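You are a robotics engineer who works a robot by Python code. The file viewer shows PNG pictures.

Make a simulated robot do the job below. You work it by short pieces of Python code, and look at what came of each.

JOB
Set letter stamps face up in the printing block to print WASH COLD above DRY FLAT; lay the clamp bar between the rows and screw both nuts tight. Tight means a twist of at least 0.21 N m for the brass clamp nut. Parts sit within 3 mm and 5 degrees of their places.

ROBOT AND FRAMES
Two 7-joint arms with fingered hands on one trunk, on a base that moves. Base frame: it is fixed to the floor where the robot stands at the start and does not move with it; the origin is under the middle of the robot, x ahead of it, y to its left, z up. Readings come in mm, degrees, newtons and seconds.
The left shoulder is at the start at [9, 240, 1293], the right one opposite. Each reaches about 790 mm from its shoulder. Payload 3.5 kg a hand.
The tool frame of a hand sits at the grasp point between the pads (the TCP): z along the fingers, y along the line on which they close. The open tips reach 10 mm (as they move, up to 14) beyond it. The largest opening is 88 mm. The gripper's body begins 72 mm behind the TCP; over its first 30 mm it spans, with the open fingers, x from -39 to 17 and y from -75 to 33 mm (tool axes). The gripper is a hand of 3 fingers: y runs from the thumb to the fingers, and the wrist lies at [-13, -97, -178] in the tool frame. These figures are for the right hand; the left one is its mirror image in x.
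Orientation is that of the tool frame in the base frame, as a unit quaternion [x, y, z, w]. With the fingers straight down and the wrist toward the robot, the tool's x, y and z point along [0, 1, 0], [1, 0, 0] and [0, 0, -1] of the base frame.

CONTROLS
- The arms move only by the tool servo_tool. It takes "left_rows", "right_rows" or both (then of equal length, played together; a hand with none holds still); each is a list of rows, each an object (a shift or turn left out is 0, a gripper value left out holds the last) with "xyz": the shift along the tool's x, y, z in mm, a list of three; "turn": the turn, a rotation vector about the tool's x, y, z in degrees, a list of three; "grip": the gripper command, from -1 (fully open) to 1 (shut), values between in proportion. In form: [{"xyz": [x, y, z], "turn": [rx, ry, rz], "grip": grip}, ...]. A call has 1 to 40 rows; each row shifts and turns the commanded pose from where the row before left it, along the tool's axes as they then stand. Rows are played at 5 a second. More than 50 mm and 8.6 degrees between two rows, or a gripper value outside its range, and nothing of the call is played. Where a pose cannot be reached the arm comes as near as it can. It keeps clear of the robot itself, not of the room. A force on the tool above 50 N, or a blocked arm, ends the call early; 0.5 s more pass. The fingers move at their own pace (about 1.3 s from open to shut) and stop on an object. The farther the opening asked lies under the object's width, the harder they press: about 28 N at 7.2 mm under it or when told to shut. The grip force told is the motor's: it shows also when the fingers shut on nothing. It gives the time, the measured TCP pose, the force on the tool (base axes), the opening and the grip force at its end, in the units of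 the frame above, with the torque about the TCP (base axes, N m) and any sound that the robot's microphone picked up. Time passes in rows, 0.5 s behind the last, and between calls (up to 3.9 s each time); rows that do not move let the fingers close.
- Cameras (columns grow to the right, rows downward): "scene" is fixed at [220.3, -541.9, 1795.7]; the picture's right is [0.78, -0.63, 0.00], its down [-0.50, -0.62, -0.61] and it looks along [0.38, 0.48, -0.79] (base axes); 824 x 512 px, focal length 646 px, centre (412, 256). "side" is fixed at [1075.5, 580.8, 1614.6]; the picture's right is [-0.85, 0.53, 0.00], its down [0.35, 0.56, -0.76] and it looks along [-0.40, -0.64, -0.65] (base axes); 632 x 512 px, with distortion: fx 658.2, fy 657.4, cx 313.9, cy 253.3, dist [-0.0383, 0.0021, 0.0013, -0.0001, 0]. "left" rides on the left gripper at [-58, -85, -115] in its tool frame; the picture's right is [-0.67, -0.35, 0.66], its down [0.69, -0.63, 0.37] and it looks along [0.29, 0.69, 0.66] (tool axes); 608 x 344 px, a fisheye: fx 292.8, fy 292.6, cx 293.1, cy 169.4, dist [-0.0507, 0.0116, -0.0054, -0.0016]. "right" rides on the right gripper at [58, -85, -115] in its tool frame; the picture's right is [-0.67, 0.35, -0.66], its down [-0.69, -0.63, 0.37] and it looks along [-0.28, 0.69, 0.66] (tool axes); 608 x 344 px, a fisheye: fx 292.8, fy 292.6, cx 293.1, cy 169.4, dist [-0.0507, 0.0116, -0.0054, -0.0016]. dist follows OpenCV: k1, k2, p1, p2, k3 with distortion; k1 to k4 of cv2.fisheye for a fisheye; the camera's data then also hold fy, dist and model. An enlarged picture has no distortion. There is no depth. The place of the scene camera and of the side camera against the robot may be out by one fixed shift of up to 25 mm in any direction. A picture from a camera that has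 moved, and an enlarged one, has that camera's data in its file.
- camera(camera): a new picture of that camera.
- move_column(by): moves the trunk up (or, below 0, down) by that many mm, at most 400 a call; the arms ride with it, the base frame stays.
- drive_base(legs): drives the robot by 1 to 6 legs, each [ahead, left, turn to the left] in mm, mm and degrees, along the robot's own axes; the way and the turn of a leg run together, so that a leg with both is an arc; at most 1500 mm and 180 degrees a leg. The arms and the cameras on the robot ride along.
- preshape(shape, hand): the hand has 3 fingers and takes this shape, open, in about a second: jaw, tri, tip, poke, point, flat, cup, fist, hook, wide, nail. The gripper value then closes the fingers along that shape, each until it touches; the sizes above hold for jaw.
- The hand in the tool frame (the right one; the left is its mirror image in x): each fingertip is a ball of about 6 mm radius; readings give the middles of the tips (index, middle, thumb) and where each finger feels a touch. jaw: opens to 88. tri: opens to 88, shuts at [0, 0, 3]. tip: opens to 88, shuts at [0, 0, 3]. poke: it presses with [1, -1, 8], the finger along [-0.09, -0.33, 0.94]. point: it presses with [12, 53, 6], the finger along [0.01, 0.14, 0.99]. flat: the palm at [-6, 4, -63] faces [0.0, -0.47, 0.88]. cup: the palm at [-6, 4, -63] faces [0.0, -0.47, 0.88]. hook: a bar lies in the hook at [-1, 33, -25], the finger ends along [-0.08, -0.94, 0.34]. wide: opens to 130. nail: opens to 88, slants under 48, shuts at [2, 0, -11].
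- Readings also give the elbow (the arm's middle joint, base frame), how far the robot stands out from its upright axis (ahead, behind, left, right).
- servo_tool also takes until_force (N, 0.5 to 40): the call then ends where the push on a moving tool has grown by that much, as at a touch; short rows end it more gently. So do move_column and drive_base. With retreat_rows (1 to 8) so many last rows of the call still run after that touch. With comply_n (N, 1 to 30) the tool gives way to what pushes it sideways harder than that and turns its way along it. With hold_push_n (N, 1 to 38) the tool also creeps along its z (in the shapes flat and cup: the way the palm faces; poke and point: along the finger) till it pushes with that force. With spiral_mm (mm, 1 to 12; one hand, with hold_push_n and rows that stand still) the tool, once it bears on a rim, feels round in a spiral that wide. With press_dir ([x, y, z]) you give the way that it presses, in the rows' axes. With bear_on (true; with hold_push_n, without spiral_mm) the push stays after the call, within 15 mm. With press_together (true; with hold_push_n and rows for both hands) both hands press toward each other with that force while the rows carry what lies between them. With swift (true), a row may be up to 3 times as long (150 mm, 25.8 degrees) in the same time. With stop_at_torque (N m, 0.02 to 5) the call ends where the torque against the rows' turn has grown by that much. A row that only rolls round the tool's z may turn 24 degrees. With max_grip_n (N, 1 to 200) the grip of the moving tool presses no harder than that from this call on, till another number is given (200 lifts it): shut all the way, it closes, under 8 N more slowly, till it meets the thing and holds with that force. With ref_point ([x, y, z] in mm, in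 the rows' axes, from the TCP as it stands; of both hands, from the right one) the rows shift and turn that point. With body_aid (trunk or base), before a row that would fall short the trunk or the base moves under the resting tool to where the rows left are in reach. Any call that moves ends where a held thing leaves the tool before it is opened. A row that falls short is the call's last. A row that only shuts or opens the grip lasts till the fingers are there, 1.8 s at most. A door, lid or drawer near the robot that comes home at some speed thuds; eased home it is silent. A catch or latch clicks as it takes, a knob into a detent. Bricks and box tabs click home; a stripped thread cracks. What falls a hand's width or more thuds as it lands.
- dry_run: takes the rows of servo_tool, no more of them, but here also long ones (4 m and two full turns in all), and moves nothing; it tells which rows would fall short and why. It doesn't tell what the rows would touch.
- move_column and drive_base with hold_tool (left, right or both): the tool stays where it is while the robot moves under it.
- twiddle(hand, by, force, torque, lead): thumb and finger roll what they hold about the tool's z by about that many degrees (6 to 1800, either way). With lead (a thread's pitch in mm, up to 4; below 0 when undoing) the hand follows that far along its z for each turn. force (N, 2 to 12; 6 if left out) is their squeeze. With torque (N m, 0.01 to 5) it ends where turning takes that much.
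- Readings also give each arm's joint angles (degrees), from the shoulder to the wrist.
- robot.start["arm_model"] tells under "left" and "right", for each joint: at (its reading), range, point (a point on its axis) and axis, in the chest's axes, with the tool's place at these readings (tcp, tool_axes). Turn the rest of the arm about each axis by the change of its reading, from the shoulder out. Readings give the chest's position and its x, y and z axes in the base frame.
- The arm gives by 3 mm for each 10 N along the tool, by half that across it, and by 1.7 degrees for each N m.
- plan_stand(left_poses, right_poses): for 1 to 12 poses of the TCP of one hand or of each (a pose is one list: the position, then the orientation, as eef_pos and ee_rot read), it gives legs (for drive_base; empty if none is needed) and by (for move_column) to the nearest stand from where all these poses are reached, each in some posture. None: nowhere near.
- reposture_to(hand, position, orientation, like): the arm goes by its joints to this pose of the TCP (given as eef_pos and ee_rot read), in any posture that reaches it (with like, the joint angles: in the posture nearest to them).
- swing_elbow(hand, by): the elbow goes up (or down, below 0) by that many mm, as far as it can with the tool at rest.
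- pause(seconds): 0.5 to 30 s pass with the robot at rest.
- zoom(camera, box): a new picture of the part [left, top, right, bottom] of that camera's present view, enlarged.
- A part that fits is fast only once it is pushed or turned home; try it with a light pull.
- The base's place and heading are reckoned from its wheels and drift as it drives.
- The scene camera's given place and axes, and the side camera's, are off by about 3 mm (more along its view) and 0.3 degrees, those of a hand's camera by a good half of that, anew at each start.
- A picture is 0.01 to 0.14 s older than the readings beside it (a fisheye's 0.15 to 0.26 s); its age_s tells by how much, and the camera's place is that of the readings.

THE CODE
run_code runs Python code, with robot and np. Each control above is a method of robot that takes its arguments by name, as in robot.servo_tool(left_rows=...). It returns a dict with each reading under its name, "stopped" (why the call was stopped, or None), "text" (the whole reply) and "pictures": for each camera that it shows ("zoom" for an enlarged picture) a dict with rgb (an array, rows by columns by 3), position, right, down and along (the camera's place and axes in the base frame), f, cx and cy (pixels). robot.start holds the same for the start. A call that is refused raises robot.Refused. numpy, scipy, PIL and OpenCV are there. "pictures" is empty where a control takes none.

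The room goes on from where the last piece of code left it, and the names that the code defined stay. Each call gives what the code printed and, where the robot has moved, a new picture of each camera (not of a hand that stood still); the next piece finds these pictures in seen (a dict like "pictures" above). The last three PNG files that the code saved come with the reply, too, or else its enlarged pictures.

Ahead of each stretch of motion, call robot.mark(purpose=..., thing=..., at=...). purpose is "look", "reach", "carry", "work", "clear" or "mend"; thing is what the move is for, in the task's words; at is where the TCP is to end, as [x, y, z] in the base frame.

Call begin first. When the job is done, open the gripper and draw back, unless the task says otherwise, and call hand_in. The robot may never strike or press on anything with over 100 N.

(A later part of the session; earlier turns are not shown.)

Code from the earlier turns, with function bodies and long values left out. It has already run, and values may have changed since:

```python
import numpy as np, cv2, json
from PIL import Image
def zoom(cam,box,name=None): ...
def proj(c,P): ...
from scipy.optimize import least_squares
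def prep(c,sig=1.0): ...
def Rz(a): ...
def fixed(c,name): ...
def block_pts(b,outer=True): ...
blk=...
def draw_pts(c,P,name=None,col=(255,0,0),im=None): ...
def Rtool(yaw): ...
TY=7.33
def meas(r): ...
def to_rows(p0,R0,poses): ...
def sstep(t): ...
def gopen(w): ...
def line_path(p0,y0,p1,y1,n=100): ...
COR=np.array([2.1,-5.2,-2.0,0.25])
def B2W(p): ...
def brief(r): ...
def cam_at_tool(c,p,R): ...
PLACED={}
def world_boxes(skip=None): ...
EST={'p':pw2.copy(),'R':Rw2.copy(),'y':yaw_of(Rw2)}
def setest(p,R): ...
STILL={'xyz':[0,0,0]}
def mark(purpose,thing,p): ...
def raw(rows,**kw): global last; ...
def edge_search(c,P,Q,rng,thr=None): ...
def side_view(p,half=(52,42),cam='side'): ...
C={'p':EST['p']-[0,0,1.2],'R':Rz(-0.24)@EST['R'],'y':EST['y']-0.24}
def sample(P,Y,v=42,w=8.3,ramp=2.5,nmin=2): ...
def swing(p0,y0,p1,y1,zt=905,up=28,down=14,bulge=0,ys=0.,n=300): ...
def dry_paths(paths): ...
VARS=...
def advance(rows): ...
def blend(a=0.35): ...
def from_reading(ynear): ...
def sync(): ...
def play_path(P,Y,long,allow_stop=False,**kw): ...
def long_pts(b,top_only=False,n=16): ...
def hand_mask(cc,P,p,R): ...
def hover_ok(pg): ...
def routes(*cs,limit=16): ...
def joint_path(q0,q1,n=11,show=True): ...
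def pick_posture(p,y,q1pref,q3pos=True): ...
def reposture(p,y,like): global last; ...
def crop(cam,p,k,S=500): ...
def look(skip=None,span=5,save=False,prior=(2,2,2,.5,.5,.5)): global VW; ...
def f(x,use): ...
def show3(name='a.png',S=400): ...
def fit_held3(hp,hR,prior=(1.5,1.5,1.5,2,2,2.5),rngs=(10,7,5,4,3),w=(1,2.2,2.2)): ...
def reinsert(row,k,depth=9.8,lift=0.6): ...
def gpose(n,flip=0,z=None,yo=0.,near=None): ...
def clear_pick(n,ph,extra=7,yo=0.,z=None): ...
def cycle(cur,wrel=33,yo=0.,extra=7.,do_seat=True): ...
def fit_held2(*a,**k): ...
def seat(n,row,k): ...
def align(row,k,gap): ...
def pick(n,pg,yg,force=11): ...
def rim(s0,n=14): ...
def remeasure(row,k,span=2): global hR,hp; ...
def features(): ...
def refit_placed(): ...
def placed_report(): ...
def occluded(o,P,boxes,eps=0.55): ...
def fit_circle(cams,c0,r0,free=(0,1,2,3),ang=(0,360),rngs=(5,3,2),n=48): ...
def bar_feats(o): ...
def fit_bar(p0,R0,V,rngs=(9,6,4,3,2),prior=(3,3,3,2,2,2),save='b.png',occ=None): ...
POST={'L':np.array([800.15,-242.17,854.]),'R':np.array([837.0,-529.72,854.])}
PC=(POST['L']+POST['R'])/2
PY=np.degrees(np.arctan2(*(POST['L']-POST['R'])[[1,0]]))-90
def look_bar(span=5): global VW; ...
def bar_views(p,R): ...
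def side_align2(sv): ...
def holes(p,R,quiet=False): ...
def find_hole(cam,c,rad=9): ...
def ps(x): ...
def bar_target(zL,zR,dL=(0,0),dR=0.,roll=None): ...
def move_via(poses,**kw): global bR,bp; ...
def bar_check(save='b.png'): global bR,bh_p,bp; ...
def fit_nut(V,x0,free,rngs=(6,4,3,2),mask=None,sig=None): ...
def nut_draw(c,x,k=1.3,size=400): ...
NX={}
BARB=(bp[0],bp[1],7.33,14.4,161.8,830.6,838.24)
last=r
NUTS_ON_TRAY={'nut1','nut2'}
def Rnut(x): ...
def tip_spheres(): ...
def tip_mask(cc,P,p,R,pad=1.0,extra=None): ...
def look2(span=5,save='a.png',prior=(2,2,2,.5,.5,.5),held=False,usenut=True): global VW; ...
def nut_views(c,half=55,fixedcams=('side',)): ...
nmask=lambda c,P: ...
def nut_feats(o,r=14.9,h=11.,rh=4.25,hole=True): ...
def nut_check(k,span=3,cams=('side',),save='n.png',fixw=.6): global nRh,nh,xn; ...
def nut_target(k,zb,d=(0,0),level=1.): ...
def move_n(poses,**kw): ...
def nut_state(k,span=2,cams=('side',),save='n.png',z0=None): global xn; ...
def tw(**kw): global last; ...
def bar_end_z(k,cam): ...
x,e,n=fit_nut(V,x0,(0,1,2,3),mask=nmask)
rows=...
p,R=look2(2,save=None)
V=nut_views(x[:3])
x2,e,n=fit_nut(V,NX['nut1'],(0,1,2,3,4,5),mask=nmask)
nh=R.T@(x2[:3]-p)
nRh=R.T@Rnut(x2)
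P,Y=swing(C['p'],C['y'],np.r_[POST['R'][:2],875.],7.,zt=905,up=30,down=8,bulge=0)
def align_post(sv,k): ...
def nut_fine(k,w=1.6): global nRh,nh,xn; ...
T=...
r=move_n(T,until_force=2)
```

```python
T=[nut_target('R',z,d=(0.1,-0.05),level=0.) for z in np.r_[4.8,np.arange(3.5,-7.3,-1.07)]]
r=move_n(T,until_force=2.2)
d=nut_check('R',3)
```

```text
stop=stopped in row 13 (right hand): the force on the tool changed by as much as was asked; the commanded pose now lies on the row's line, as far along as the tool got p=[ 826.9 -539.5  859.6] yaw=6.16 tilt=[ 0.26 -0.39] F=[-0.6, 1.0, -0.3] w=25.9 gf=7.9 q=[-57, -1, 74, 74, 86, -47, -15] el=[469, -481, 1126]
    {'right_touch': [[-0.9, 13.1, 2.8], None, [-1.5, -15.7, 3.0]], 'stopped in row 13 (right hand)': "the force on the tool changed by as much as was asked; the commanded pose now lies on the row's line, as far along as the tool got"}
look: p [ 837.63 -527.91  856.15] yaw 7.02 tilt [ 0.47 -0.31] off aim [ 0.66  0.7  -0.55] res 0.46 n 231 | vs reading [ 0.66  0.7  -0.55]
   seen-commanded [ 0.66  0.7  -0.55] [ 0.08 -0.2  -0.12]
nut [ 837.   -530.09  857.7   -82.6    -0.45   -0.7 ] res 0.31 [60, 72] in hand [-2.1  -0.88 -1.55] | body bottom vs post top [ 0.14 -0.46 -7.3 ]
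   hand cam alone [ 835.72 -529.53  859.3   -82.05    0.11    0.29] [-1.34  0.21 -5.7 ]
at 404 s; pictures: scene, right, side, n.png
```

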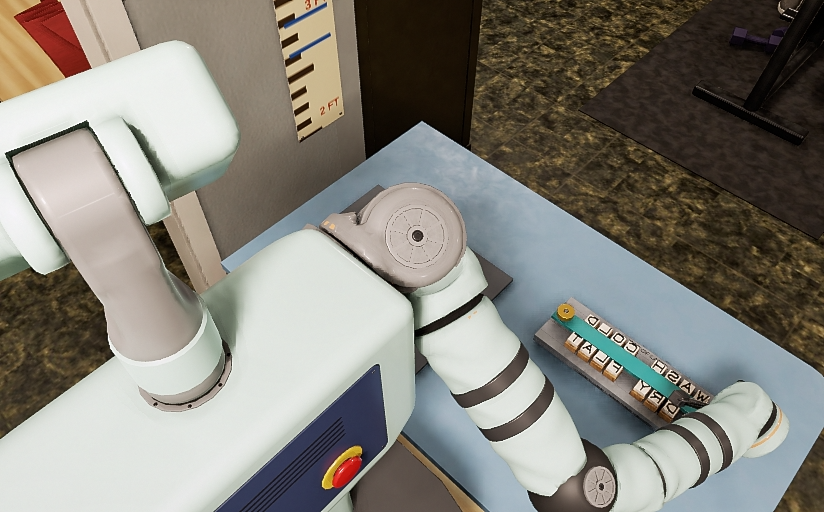

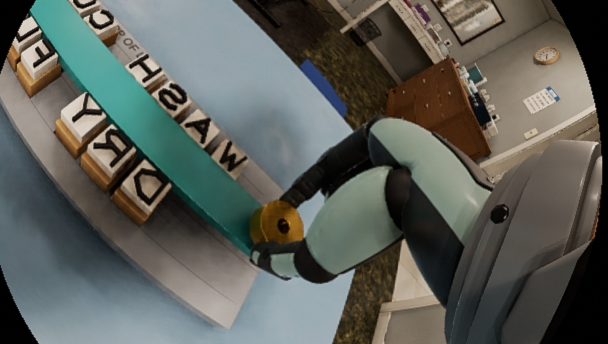

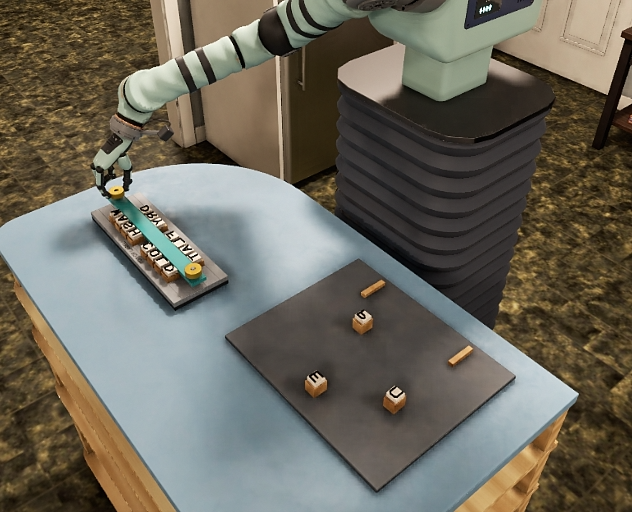

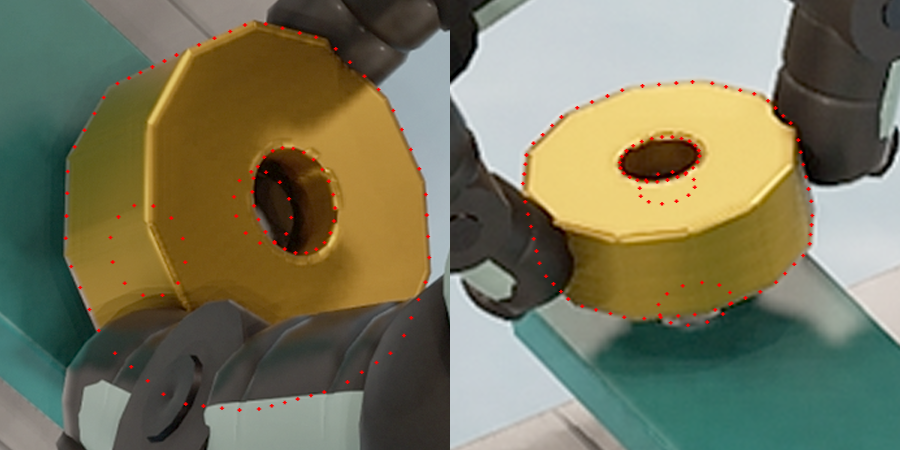

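```python
mark('work','second brass clamp nut',np.r_[POST['R'][:2],851.])
tgt=np.r_[POST['R'][:2],855.6]+[0.2,-.1,0]
rows=[{'xyz':[0,0,0],'turn':[0,0,0],'grip':gopen(37)}]+to_rows(EST['p'],EST['R'],[(tgt,Rtool(7.),None)])+[dict(STILL),dict(STILL)]
r=raw(rows,max_grip_n=200);assert not r['stopped'];advance(rows);setest(tgt,Rtool(7.));print(r['right_fingertips'])
nut_state('R')
for dy in(-40,40):
    print(dy,dry_paths([line_path(C['p'],C['y'],C['p']-[0,0,5],C['y']+dy)]))
```

```text
stop=None p=[ 828.4 -540.2  857.4] yaw=6.08 tilt=[ 0.09 -0.08] F=[0.3, 0.6, 0.5] w=37.3 gf=0.1 q=[-57, 0, 74, 74, 87, -47, -16] el=[472, -478, 1126]
    {'right_mean force': [-0.12, 0.0, 0.29]}
[[0.5, 24.1, 3.0], [-8.0, -2.7, -39.9], [-1.1, -25.6, 1.8]]
look: p [ 837.41 -528.75  855.05] yaw 6.99 tilt [0.16 0.1 ] off aim [ 0.21  1.07 -0.55] res 0.46 n 226 | vs reading [-1.07  0.54  0.55]
   seen-commanded [ 0.7   1.6  -0.97] [ 0.16 -0.31 -0.09]
nut [ 836.93 -530.05  857.78    7.29   -0.38   -0.55] res 0.29 [63, 84] in hand [-1.24 -0.63 -2.74]
   single views z [np.float64(857.9), np.float64(858.04)]
-40 (1, 'every row is in reach')
40 (1, 'every row is in reach')
at 406 s; pictures: scene, right, side, n.png
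```

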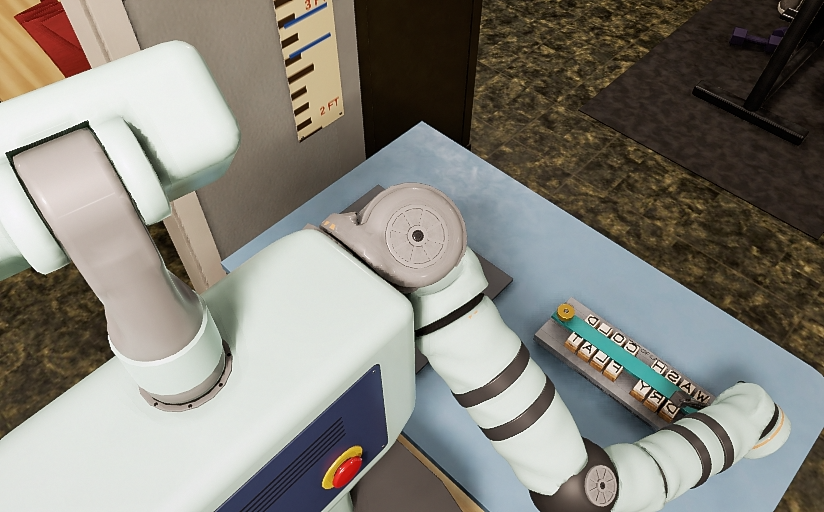

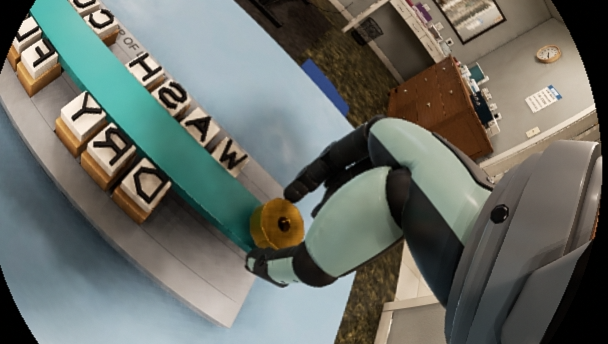

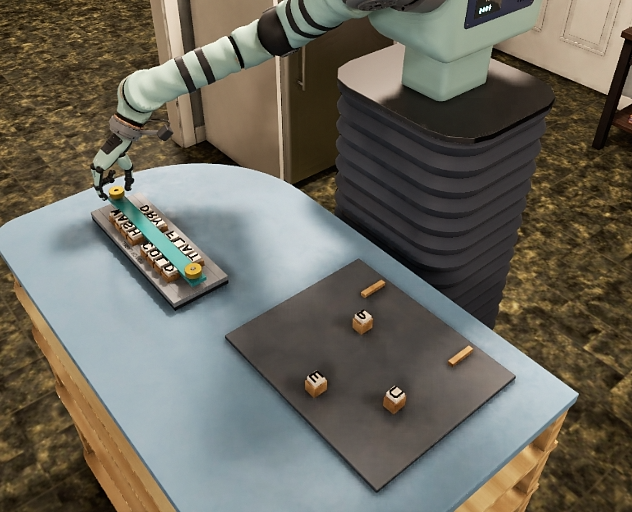

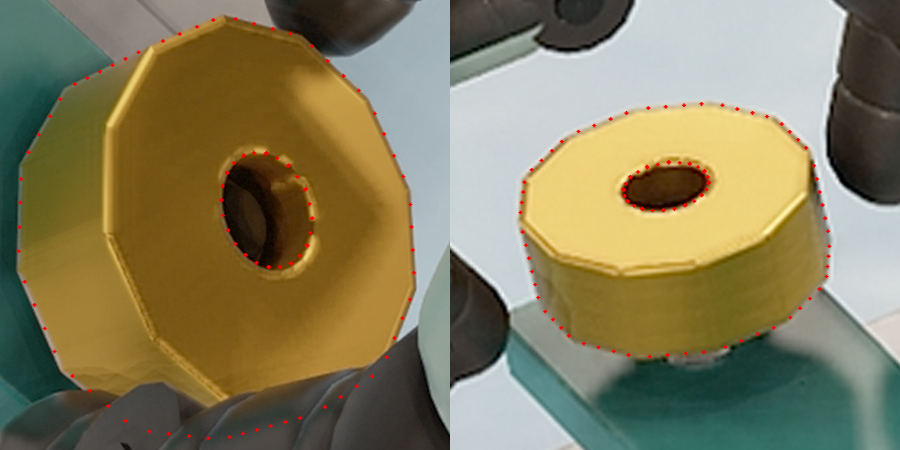

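```python
rows=[{'xyz':[-0.9,0,-0.5],'turn':[0,0,0]}]
r=raw(rows);advance(rows);EST['p']=EST['p']+EST['R']@[-0.9,0,-.5]
r=tw(by=1020,lead=1.7,torque=0.13,force=6)
dz=1.7*r['fingers rolled']/360;EST['p']=EST['p']-[0,0,dz];C['p']=C['p']-[0,0,dz]
nut_state('R',3,z0=xn[2]-dz)
```

```text
stop=None p=[ 827.9 -542.5  858.1] yaw=6.08 tilt=[ 0.09 -0.08] F=[-1.0, 0.9, -1.2] w=37.3 gf=0.1 q=[-57, 0, 74, 73, 87, -47, -16] el=[474, -479, 1127]

stop=None p=[ 827.3 -541.7  854.1] yaw=6.08 tilt=[0. 0.] F=[0.0, 0.3, -0.7] w=30.3 gf=0.1 q=[-56, 0, 74, 72, 87, -47, -17] el=[476, -478, 1125] [-0.01, 0.02, -0.02] [[7.0, 20.7, 2.8], [-7.8, -1.8, -43.3], [-8.1, -23.2, 2.5]]
{'right_mean force': [-0.11, -0.36, 0.17], 'fingers rolled': 1020.0, 'strokes': 28}
clock 463.8 dz read -4.0
look: p [ 838.03 -532.15  852.92] yaw 7.35 tilt [-0.7   0.02] off aim [ 0.52 -2.51  2.18] res 0.30 n 204 | vs reading [ 0.63 -1.35  1.72]
   seen-commanded [ 1.04 -1.31  1.46] [0.04 0.63 0.28]
nut [ 836.85 -531.01  852.48   -0.2    -1.15    0.37] res 0.31 [29, 76] in hand [ 1.28 -1.02  0.45]
   single views z [np.float64(851.99), np.float64(853.38)]
at 464 s; pictures: scene, right, side, n.png
```

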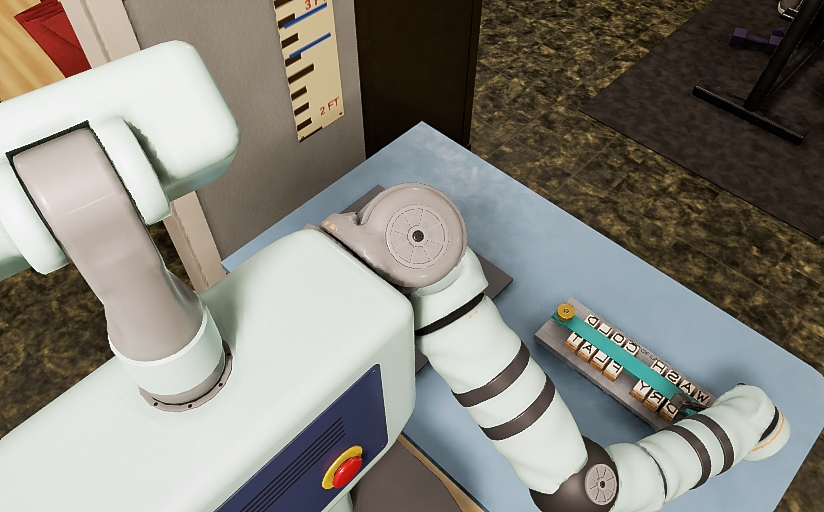

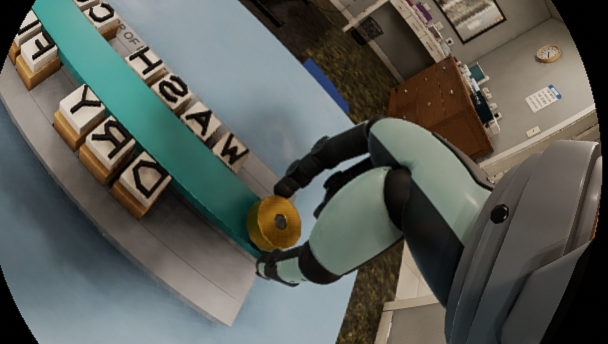

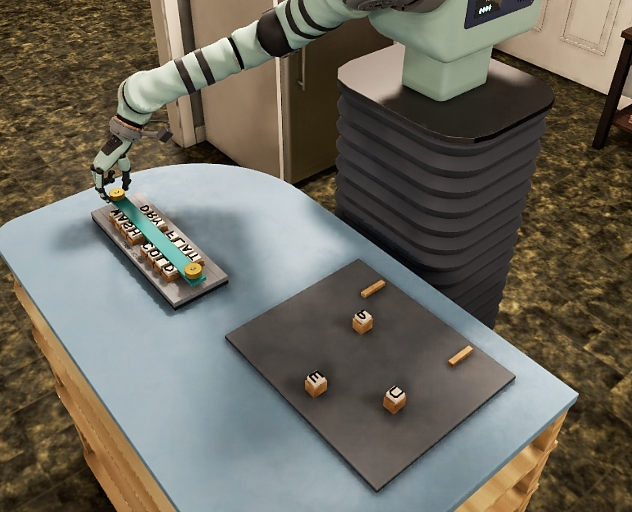

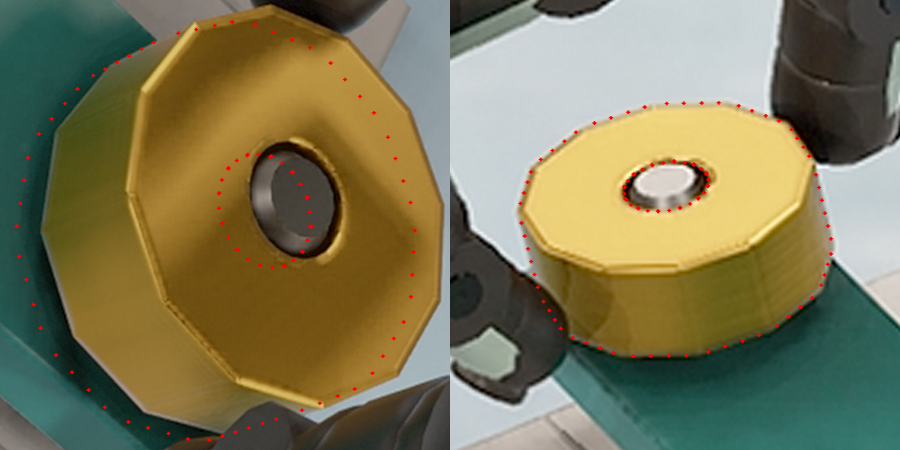

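```python
setest(np.array([837.4,-529.8,851.]),Rtool(7.0));C['p']=C['p']-.25*np.array([1.04,-1.31,1.46])
nut_state('R',0,z0=853.4)
```

```text
look: p [ 837.91 -530.91  852.9 ] yaw 7.36 tilt [-0.79  0.03] off aim [ 0.51 -1.11  1.9 ] res 0.26 n 204 | vs reading [ 0.5  -0.11  1.7 ]
   seen-commanded [ 0.91 -0.07  1.44] [0.05 0.56 0.22]
nut [ 836.99 -530.23  853.      0.6    -1.26    0.43] res 0.31 [36, 76] in hand [ 0.79 -0.82 -0.08]
   single views z [np.float64(853.6), np.float64(853.39)]
at 464 s; pictures: n.png
```

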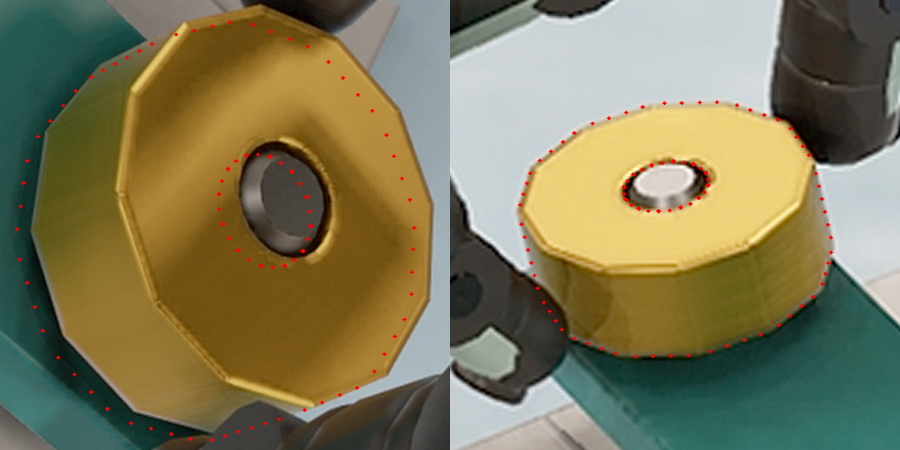

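```python
V=nut_views(np.r_[POST['R'][:2],849.]);p,R=EST['p'],EST['R']
res=[fit_nut(V[:1],[*(np.r_[POST['R'][:2],853.4]+R@[-1.3,0,-1.5]*s),y,0,0,14.95,11.],(0,1,2,3,4,5),mask=nmask,rngs=(14,10,6,3,2)) for s in(0,1,1.5) for y in(0,10,20)]
xh,e,n=min(res,key=lambda t:t[1]/sum(t[2]));print(xh,e,n,'in hand',R.T@(xh[:3]-p))
p,R=look2(0,held=True,save='a.png',prior=(1,1,1,.2,.2,.2))
for cam,c in(('side',POST['L']-[0,0,36]),('side',POST['R']-[0,0,36]),('scene',POST['L']-[0,0,36])):
    sv=side_view(c,cam=cam,half=(52,42) if cam=='side' else (60,42));print(cam,side_align2(sv).get('shift'),'mm/px',np.linalg.norm(sv['position']-c)/sv['f'])
cc=cam_at_tool(prep(zoom('right',[60,40,330,330])),p,R);P=np.vstack([block_pts(blk)[0],long_pts(BARB,n=30)[0]]);draw_pts(cc,P[(P-cc['position'])@cc['along']>20],'a.png')
```

```text
[ 836.69 -529.89  856.1    30.8     0.31    1.08   14.95   11.  ] 0.14516701538011917 [70] in hand [ 1.18 -1.12 -3.18]
look: p [ 837.92 -530.91  852.88] yaw 7.36 tilt [-0.78  0.04] off aim [ 0.01  0.   -0.02] res 0.25 n 203 | vs reading [ 0.51 -0.1   1.68]
side [0.05 0.32] mm/px 0.29452325729014794
side [ 0.44 -0.76] mm/px 0.3502294438246092
scene [-0.03  0.54] mm/px 0.29907302463520696
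at 464 s; pictures: a.png
```

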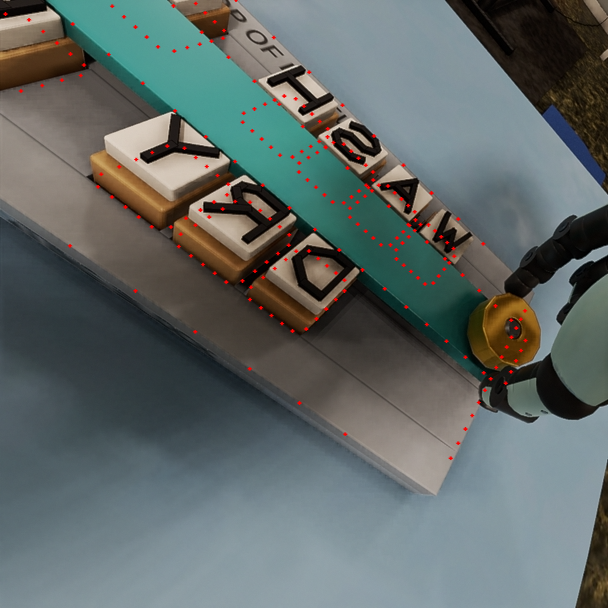

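```python
setest(np.r_[POST['R'][:2],853.4]-Rtool(7.)@[.5,.1,-1.7],Rtool(7.));C['p']=C['p']-.25*np.array([.91,-.07,1.44])
def nut_side(k,cam='side',z0=852.6):
    V=side_align2(side_view(np.r_[POST[k][:2],z0-5],cam=cam,half=(52,42) if cam=='side' else (60,42)))
    res=[fit_nut([V],[*POST[k][:2],z0,y,0,0,14.9,11.],(0,2,3),rngs=(6,4,3,2),mask=nmask) for y in(0,10,20)];x,e,n=min(res,key=lambda t:t[1]/sum(t[2]))
    print(k,cam,'top z %.2f yaw mod30 %.1f'%(x[2],x[3]%30),'res %.2f'%e,n);return nut_draw(V,x,3,420)
a=nut_side('L');b=nut_side('R',z0=853.4)
r=tw(by=420,lead=1.7,torque=0.30,force=12)
print(r['text'][r['text'].find('chest axes'):])
Image.fromarray(np.vstack([np.hstack([a,b]),np.hstack([nut_side('L'),nut_side('R')])])).save('n.png')
```

```text
L side top z 852.88 yaw mod30 6.6 res 0.32 [84]
R side top z 853.39 yaw mod30 2.3 res 0.29 [75]

stop=the grip shut on nothing p=[ 816.2 -540.9  854.1] yaw=-94.01 tilt=[0.13 0.34] F=[-3.2, -2.2, 0.6] w=0.0 gf=12.1 q=[-26, 8, 104, 78, 20, -106, 113] el=[536, -362, 1040] [-0.05, 0.05, -0.03] [[1.8, -0.9, 1.8], [-8.4, -1.7, -48.8], [-2.5, -1.3, 0.7]]
{'right_mean force': [-1.71, -0.5, -0.06], 'fingers rolled': 203.0, 'strokes': 6}
clock 491.1 dz read 0.0
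chest axes: [[-0.1159, 0.993, -0.0206], [-0.9933, -0.116, -0.0008], [-0.0032, 0.0204, 0.9998]]
fingers rolled: 203.0
strokes: 6
stopped: the grip shut on nothing
L side top z 852.75 yaw mod30 8.6 res 0.32 [84]
R side top z 853.25 yaw mod30 28.5 res 0.50 [21]
at 492 s; pictures: scene, right, side, n.png
```

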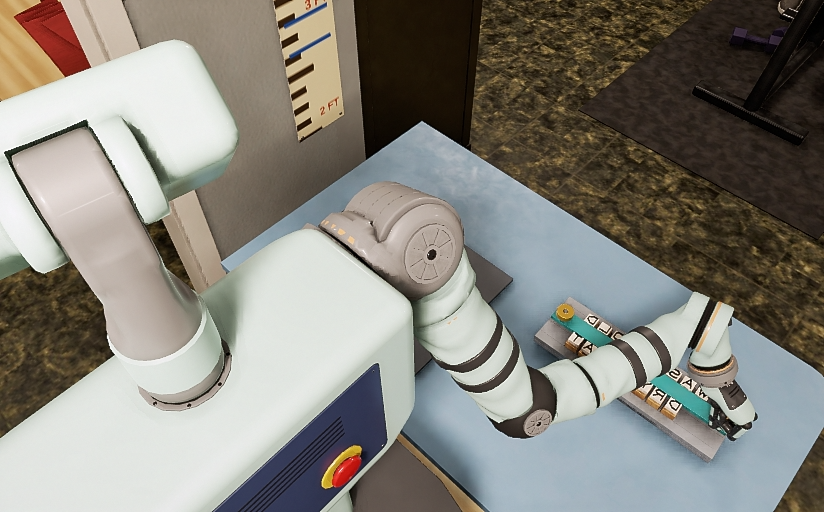

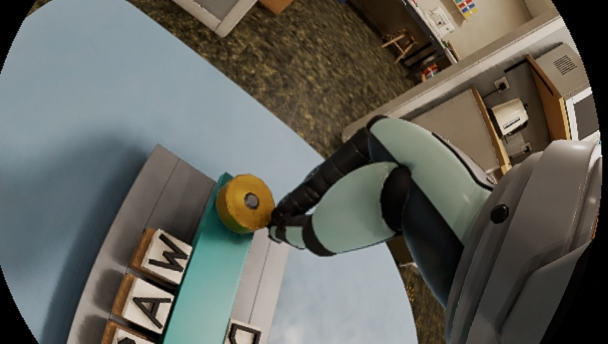

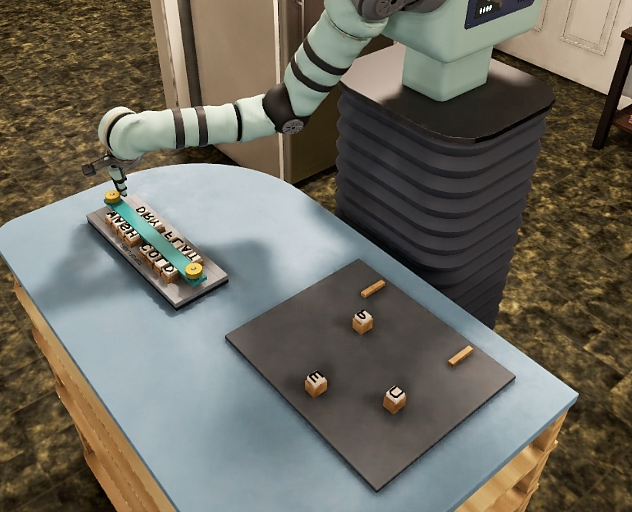

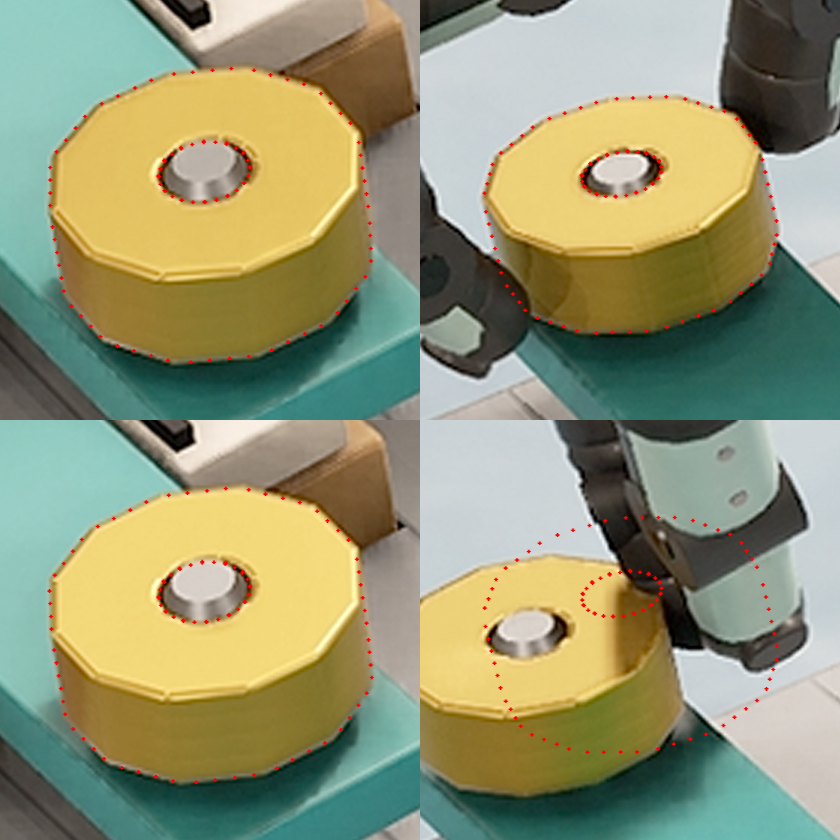

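```python
print(blk,TY); print({k:v for k,v in list(PLACED.items())[:2]}); print(COR)
print(last['text'])
A=side_view(np.array([825,-470,830.]),half=(60,50));B=prep(fixed(zoom('scene',[520,285,770,480]),'scene'));H=prep(zoom('right',[130,120,350,340]))
Image.fromarray(A['rgb']).save('a.png');Image.fromarray(B['rgb']).save('b.png');Image.fromarray(H['rgb']).save('c.png')
```

```text
[ 818.53 -386.      7.33  818.15   25.99   24.99   13.33   11.32   54.97  164.86] 7.33
{'D2': (array([ 803.71, -466.56,    8.33]), np.float64(2.789374011231415)), 'Y': (array([ 797.51, -415.13,    7.11]), np.float64(2.7659133767668598))}
[ 5.42  0.55 -2.9   0.97]
clock: 491.1
left_eef_pos: [-255.0, 4.0, 1115.3]
left_ee_rot: [-0.058, 0.998, 0.0, 0.001]
left_wrist_force: [0.0, 0.1, 0.8]
left_mean force: [0.04, -0.22, 0.01]
left_torque: [-0.03, 0.04, 0.0]
left_width: 87.5
left_gripper_force: 0.0
left_shape: jaw
left_fingertips: [[-4.8, 49.7, 1.8], [9.2, 49.7, 2.8], [1.2, -49.5, 1.2]]
left_joint angles: [-22.5, 67.9, 34.5, 129.9, 94.8, -89.5, 47.1]
left_elbow: [-299.0, -359.1, 1199.9]
right_eef_pos: [816.2, -540.9, 854.1]
right_ee_rot: [0.999, -0.035, 0.001, -0.003]
right_wrist_force: [-3.2, -2.2, 0.6]
right_mean force: [-1.71, -0.5, -0.06]
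right_torque: [-0.05, 0.05, -0.03]
right_width: 0.0
right_gripper_force: 12.1
right_shape: tip
right_fingertips: [[1.8, -0.9, 1.8], [-8.4, -1.7, -48.8], [-2.5, -1.3, 0.7]]
right_joint angles: [-26.1, 8.4, 103.5, 78.5, 20.3, -106.0, 112.8]
right_elbow: [535.9, -361.5, 1040.4]
trunk travel left (down, up): [-366.0, 88.0]
robot x, y, heading: [220.5, -260.8, 96.4]
stands out: [382.0, 385.0, 594.0, 656.0]
chest position: [221.6, -285.0, 1292.6]
chest axes: [[-0.1159, 0.993, -0.0206], [-0.9933, -0.116, -0.0008], [-0.0032, 0.0204, 0.9998]]
fingers rolled: 203.0
strokes: 6
stopped: the grip shut on nothing
at 492 s; pictures: a.png, b.png, c.png
```

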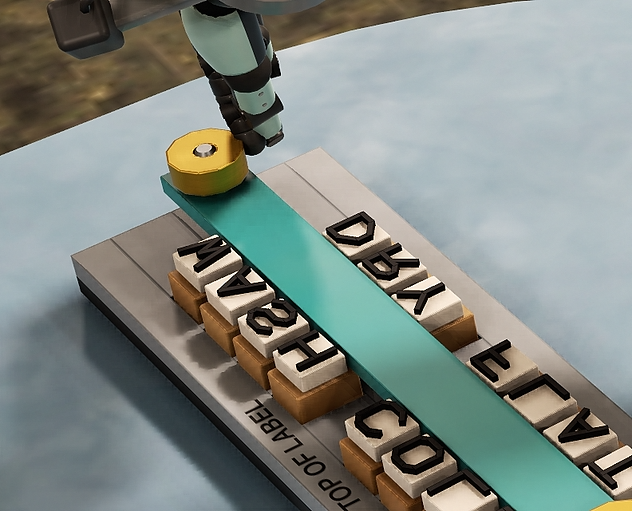

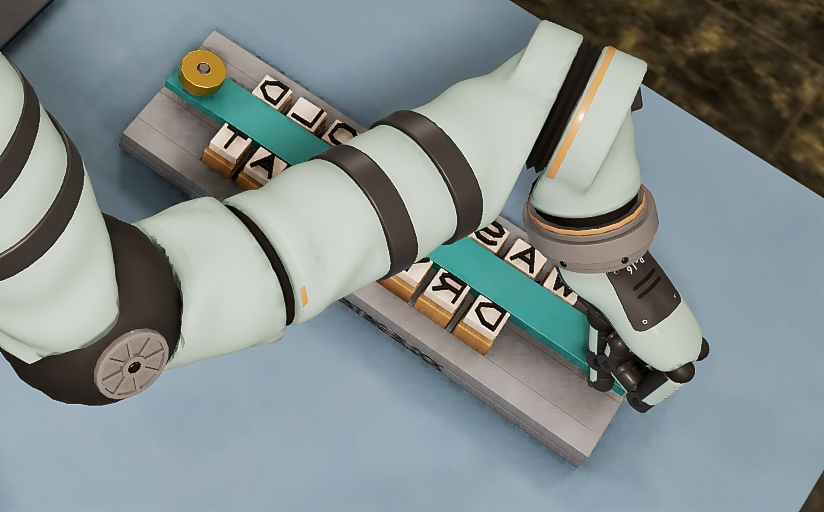

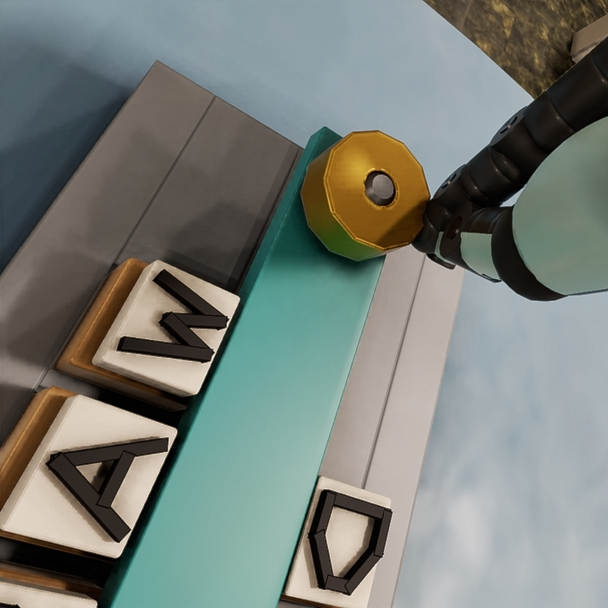

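```python
def block_fit(dx0=(0,0,0),rngs=(14,10,6,3,2),save='a.png'):
    """planar shift of the whole block (about its middle) from its outer edges and the bar's"""
    c0=np.r_[blk[:2],0];Pb,Tb=block_pts(blk);Pb,Tb=Pb[-56:],Tb[-56:];P2,T2=long_pts(BARB,n=30);P=np.vstack([Pb,P2]);T=np.vstack([Tb,T2])
    every=world_boxes();ab=every+[BARB]+[(*POST[k][:2],0,15,15,838.3,855) for k in POST]
    Vs=[side_view(POST[k]*.75+POST[j]*.25-[0,0,30],half=(56,46) if cam=='side' else (70,46),cam=cam) for k,j in('LR','RL') for cam in('side','scene')];x=np.array(dx0,float)
    mv=lambda Q,x:(Q-c0)@Rz(x[2]).T+c0+[x[0],x[1],0]
    for rng in rngs:
        D=[]
        for v in Vs:
            m=~occluded(np.array(v['position']),P,ab,eps=-.5);Q=mv(P[m],x);uv=proj(v,Q);h,w=v['rgb'].shape[:2];i=(uv[:,0]>16)&(uv[:,0]<w-16)&(uv[:,1]>16)&(uv[:,1]<h-16)
            tg,n,ok=edge_search(v,Q[i],Q[i]+.3*T[m][i]@Rz(x[2]).T,rng);D.append((v,P[m][i][ok],tg[ok],n[ok]))
        s=least_squares(lambda y:np.concatenate([((proj(v,mv(Q,y))-tg)*n).sum(1) for v,Q,tg,n in D]),x,loss='cauchy',f_scale=max(.6,rng/5));x=s.x
    print('block shift',x,'res %.2f'%np.median(np.abs(s.fun)),[len(d[1]) for d in D],'posts',mv(POST['L'],x),mv(POST['R'],x))
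    if save: Image.fromarray(np.hstack([cv2.resize(draw_pts(v,mv(Q,x)),(632,480)) for v,Q,_,_ in (D[0],D[2])])).save(save)
    return x
def block_move(x):
    global BARB,PC,PY,TY
    c0=np.r_[blk[:2],0];mv=lambda Q:(np.array(Q,float)-c0)@Rz(x[2]).T+c0+[x[0],x[1],0]
    for k in POST: POST[k]=mv(POST[k])
    for n,(p,dz) in list(PLACED.items()): PLACED[n]=(np.r_[mv([p[0],p[1],0])[:2],p[2]+x[2]],dz)
    b=mv([BARB[0],BARB[1],0]);BARB=(b[0],b[1],BARB[2]+x[2],*BARB[3:]);blk[0]+=x[0];blk[1]+=x[1];blk[2]+=x[2];PY+=x[2];TY+=x[2];PC=(POST['L']+POST['R'])/2
V=side_view(POST['R']+[10,0,-6]);res=[fit_nut([V],[POST['R'][0]+d,POST['R'][1]+1.5,852.6,y,0,0,14.9,11.],(0,1,3),rngs=(10,6,4,3,2)) for y in(0,10,20) for d in(8,10,12)];xr,e,n=min(res,key=lambda t:t[1]/sum(t[2]));print(xr,e,n)
an=np.degrees(np.arctan2(*(xr[:2]-POST['L'][:2])*[1,-1]))-PY;print(an)
xb=block_fit(((xr[0]-POST['R'][0])/2,(xr[1]-POST['R'][1])/2,an))
```

```text
[ 846.85 -528.68  852.6    20.87    0.      0.     14.9    11.  ] 0.3235939128768526 [82]
1.9549177673439324
block shift [4.5  1.3  2.12] res 0.61 [33, 14, 26, 14] posts [ 799.33 -241.65  854.  ] [ 846.8  -527.64  854.  ]
at 492 s; pictures: a.png
```

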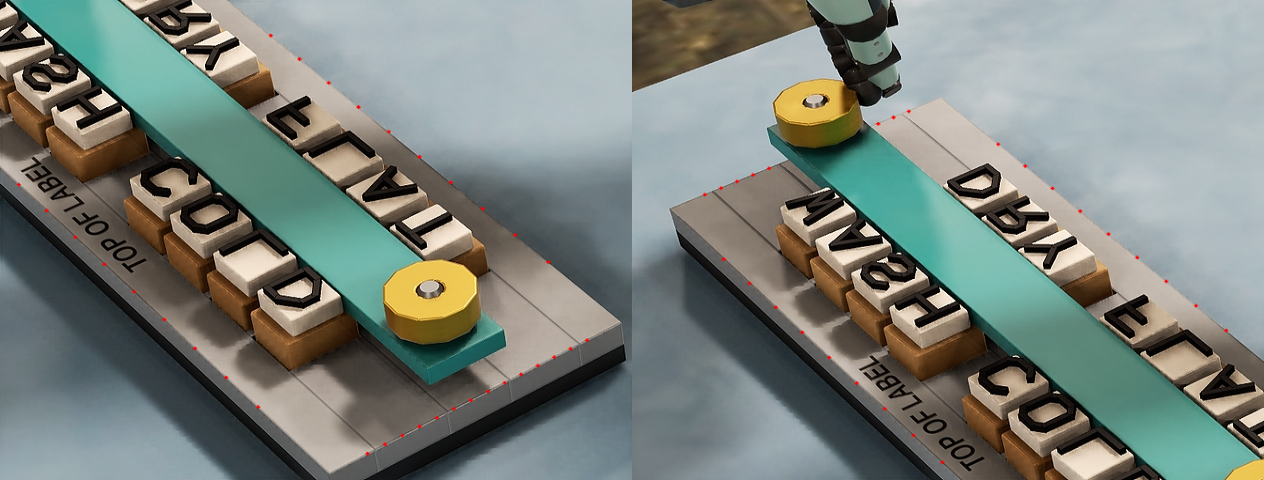

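```python
VL=[side_view(POST['L']-[0,0,6]),side_view(POST['L']-[0,0,6],half=(60,42),cam='scene')]
res=[fit_nut(VL,[*POST['L'][:2],852.7,y,0,0,14.9,11.],(0,1,2,3),rngs=(8,6,4,3,2)) for y in(0,10,20)];xl,e,n=min(res,key=lambda t:t[1]/sum(t[2]));print(xl,e,n)
OLD=dict(blk=blk.copy(),POST={k:v.copy() for k,v in POST.items()})
block_move(np.array([4.65,0.95,2.05]));print(POST)
from_reading(-93.);print(EST['p'],EST['y']);p,R=look2(5,held=True);sync()
V=nut_views(np.r_[POST['R'][:2],847.]);res=[fit_nut(V,[*POST['R'][:2],852.6,y,0,0,14.9,11.],(0,1,2,3),mask=nmask,rngs=(10,6,4,3,2)) for y in(0,10,20)];xn,e,n=min(res,key=lambda t:t[1]/sum(t[2]));print(xn,e,n,'in hand',R.T@(xn[:3]-p))
Image.fromarray(np.hstack([nut_draw(c,xn,kk,450) for c,kk in zip(V,(1.4,3.2))])).save('n.png')
pR=np.r_[POST['R'][:2],851.];pL=np.r_[POST['L'][:2],851.]
for y0 in(-93,-70,-50):
    a=line_path(C['p'],C['y'],pR+[0,0,20],y0);print(y0,[ (dy,dry_paths([a,line_path(pR,y0,pR,y0+dy)])[0]) for dy in(-30,-50,-70)])
```

```text
[ 799.44 -241.87  852.53    6.97    0.      0.     14.9    11.  ] 0.35268384278337045 [84, 82]
{'L': array([ 799.67, -241.97,  854.  ]), 'R': array([ 846.78, -528.02,  854.  ])}
[ 826.3  -530.19  851.2 ] -93.03887115712118
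look: p [ 828.2  -530.74  851.66] yaw -92.21 tilt [-0.78  0.34] off aim [ 1.9  -0.55  0.46] res 0.50 n 76 | vs reading [ 1.9  -0.55  0.46]
[ 848.85 -527.85  854.15   17.66    0.      0.     14.9    11.  ] 0.4481391686712944 [81, 42] in hand [20.49 -3.7  -2.76]
-93 [(-30, 2), (-50, 2), (-70, 1)]
-70 [(-30, 2), (-50, 2), (-70, 2)]
-50 [(-30, 2), (-50, 2), (-70, 2)]
at 492 s; pictures: scene, side, a.png, n.png
```

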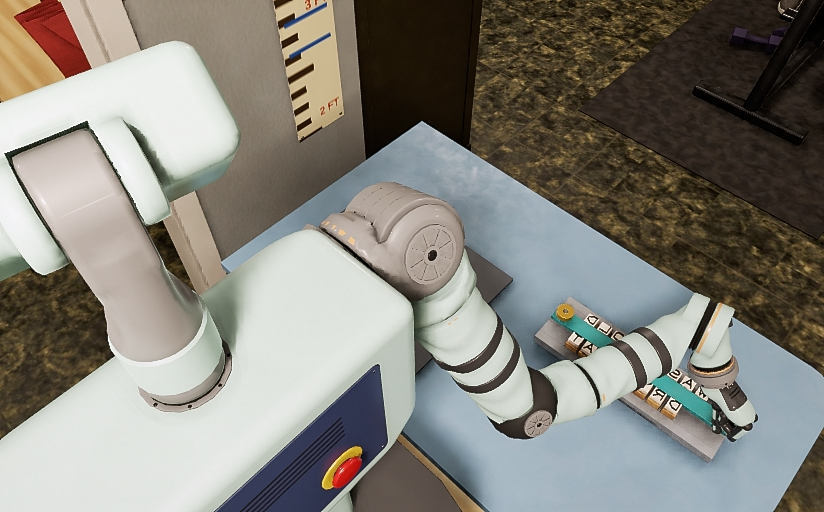

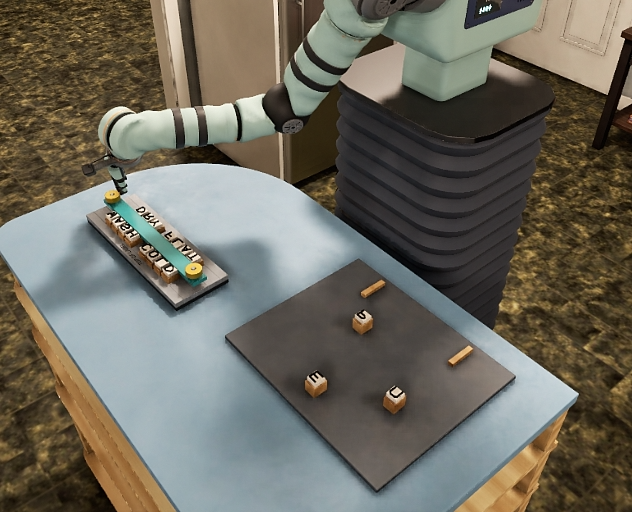

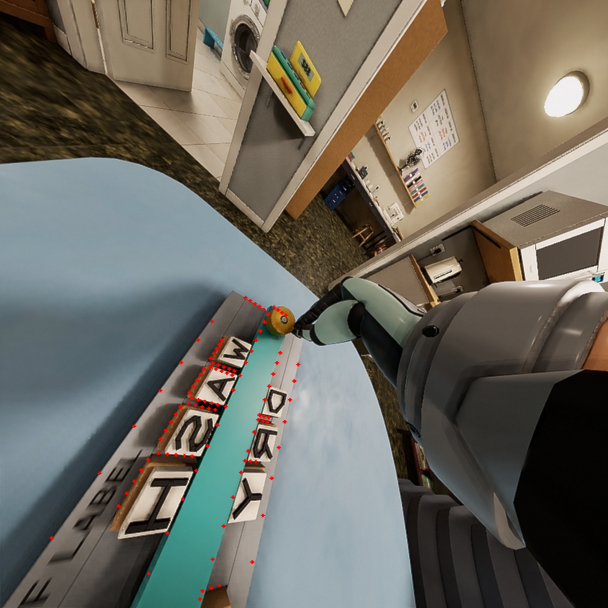

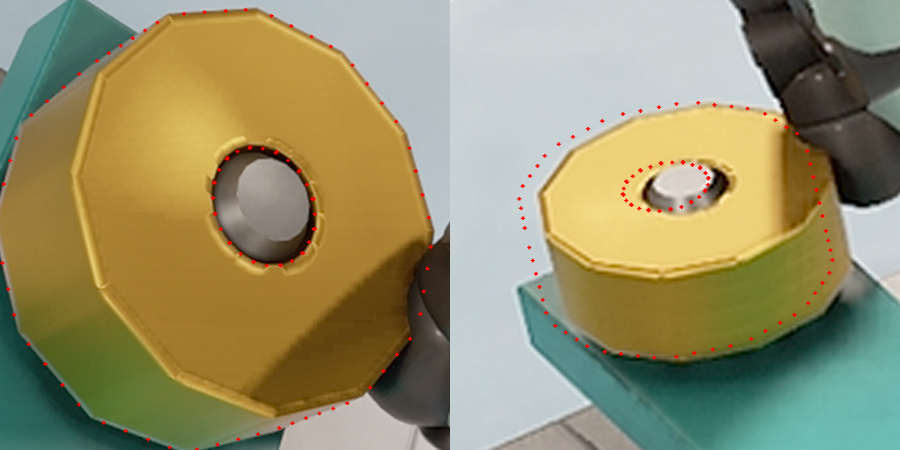

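```python
POST['R'][:2]=[846.8,-528.3]
setest(np.array([826.8,-530.1,851.3]),Rtool(-93.));sync()
Y0=-80.;gR=np.r_[POST['R'][:2],850.6]-Rtool(Y0)@[-1.5,-.4,0]
mark('mend','right brass clamp nut',gR)
s=np.linspace(0,1,60);a=C['p'].copy();b=gR+[0,0,24]
P=np.c_[a[0]+(b[0]-a[0])*sstep(np.clip((s-.45)/.55,0,1))-2.5*np.sin(np.pi*np.clip(s/.7,0,1)),a[1]+(b[1]-a[1])*sstep(s),a[2]+(b[2]-a[2])*np.sin(np.pi/2*np.clip(s/.8,0,1))];Y=-93+(Y0+93)*sstep(s)
print(sample(P,Y)[0])
```

```text
[[ 825.58 -530.04  856.45]
 [ 824.3  -529.64  865.94]
 [ 830.93 -528.97  873.18]
 [ 843.27 -528.57  874.6 ]
 [ 848.35 -528.43  874.6 ]]
at 492 s; pictures: none, as the robot has not moved
```

```python
r=play_path(P,Y,True,g=-1,gat=1,settle=0,max_grip_n=200)
r=robot.preshape(shape='jaw',hand='right');last=r;print(brief(r),r['right_fingertips'])
def nut_in_hand(k,z=852.6,save='n.png',fix=True):
    """places the hand from the nut as its camera sees it (the nut's height comes from the arm's readings and the side view)"""
    p,R=EST['p'],EST['R'];c=np.r_[POST[k][:2],z];V=nut_views(c-[0,0,5]);hm=lambda cc,P:hand_mask(cc,P,EST['p'],EST['R']);res=[]
    for y in(0,10,20):
        for d in([0,0,0],[2,0,0],[-2,0,0],[0,2,0],[0,-2,0]): res.append(fit_nut(V[:1],[*(c+d),y,0,0,15.02,11.],(0,1,2,3),mask=hm,rngs=(14,10,6,3,2)))
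    x,e,n=min(res,key=lambda t:t[1]/sum(t[2])**2);h=R.T@(x[:3]-p);print('nut in hand',h,'yaw mod30 %.1f res %.2f'%(x[3]%30,e),n,'-> hand at',c-R@h,'reading',B2W(meas(last)[0]))
    if fix: setest(c-R@h,R)
    Image.fromarray(nut_draw(V[0],x,1.4,500)).save(save);return h,x
p,R=look2(4,held=False)
h,x=nut_in_hand('R',fix=False)
```

```text
5 rows stop=None p=[ 839.  -540.   875.5] yaw=-80.94 tilt=[ 0.01 -0.11] F=[0.2, -0.1, 0.1] w=78.9 gf=0.0 q=[-30, 8, 100, 82, 24, -102, 101] el=[529, -380, 1043] | reading-aim [ 0.73 -0.47 -2.  ]
stop=None p=[ 838.6 -540.   875.7] yaw=-81.05 tilt=[ 0.01 -0.11] F=[0.2, -0.1, 0.1] w=80.0 gf=0.1 q=[-30, 8, 100, 82, 24, -102, 101] el=[529, -380, 1043] [[5.0, 49.3, 1.5], [-8.6, 45.4, 4.4], [-0.1, -49.5, 1.7]]
look: p [ 847.15 -528.3   878.28] yaw -79.98 tilt [ 2.02 -0.18] off aim [-1.2   0.13  3.68] res 0.41 n 75 | vs reading [-1.53  0.61  5.48]
nut in hand [-1.18 -0.02 20.78] yaw mod30 15.2 res 0.30 [84] -> hand at [ 847.23 -528.05  873.4 ] reading [ 848.68 -528.91  872.8 ]
at 498 s; pictures: scene, right, side, a.png, n.png
```

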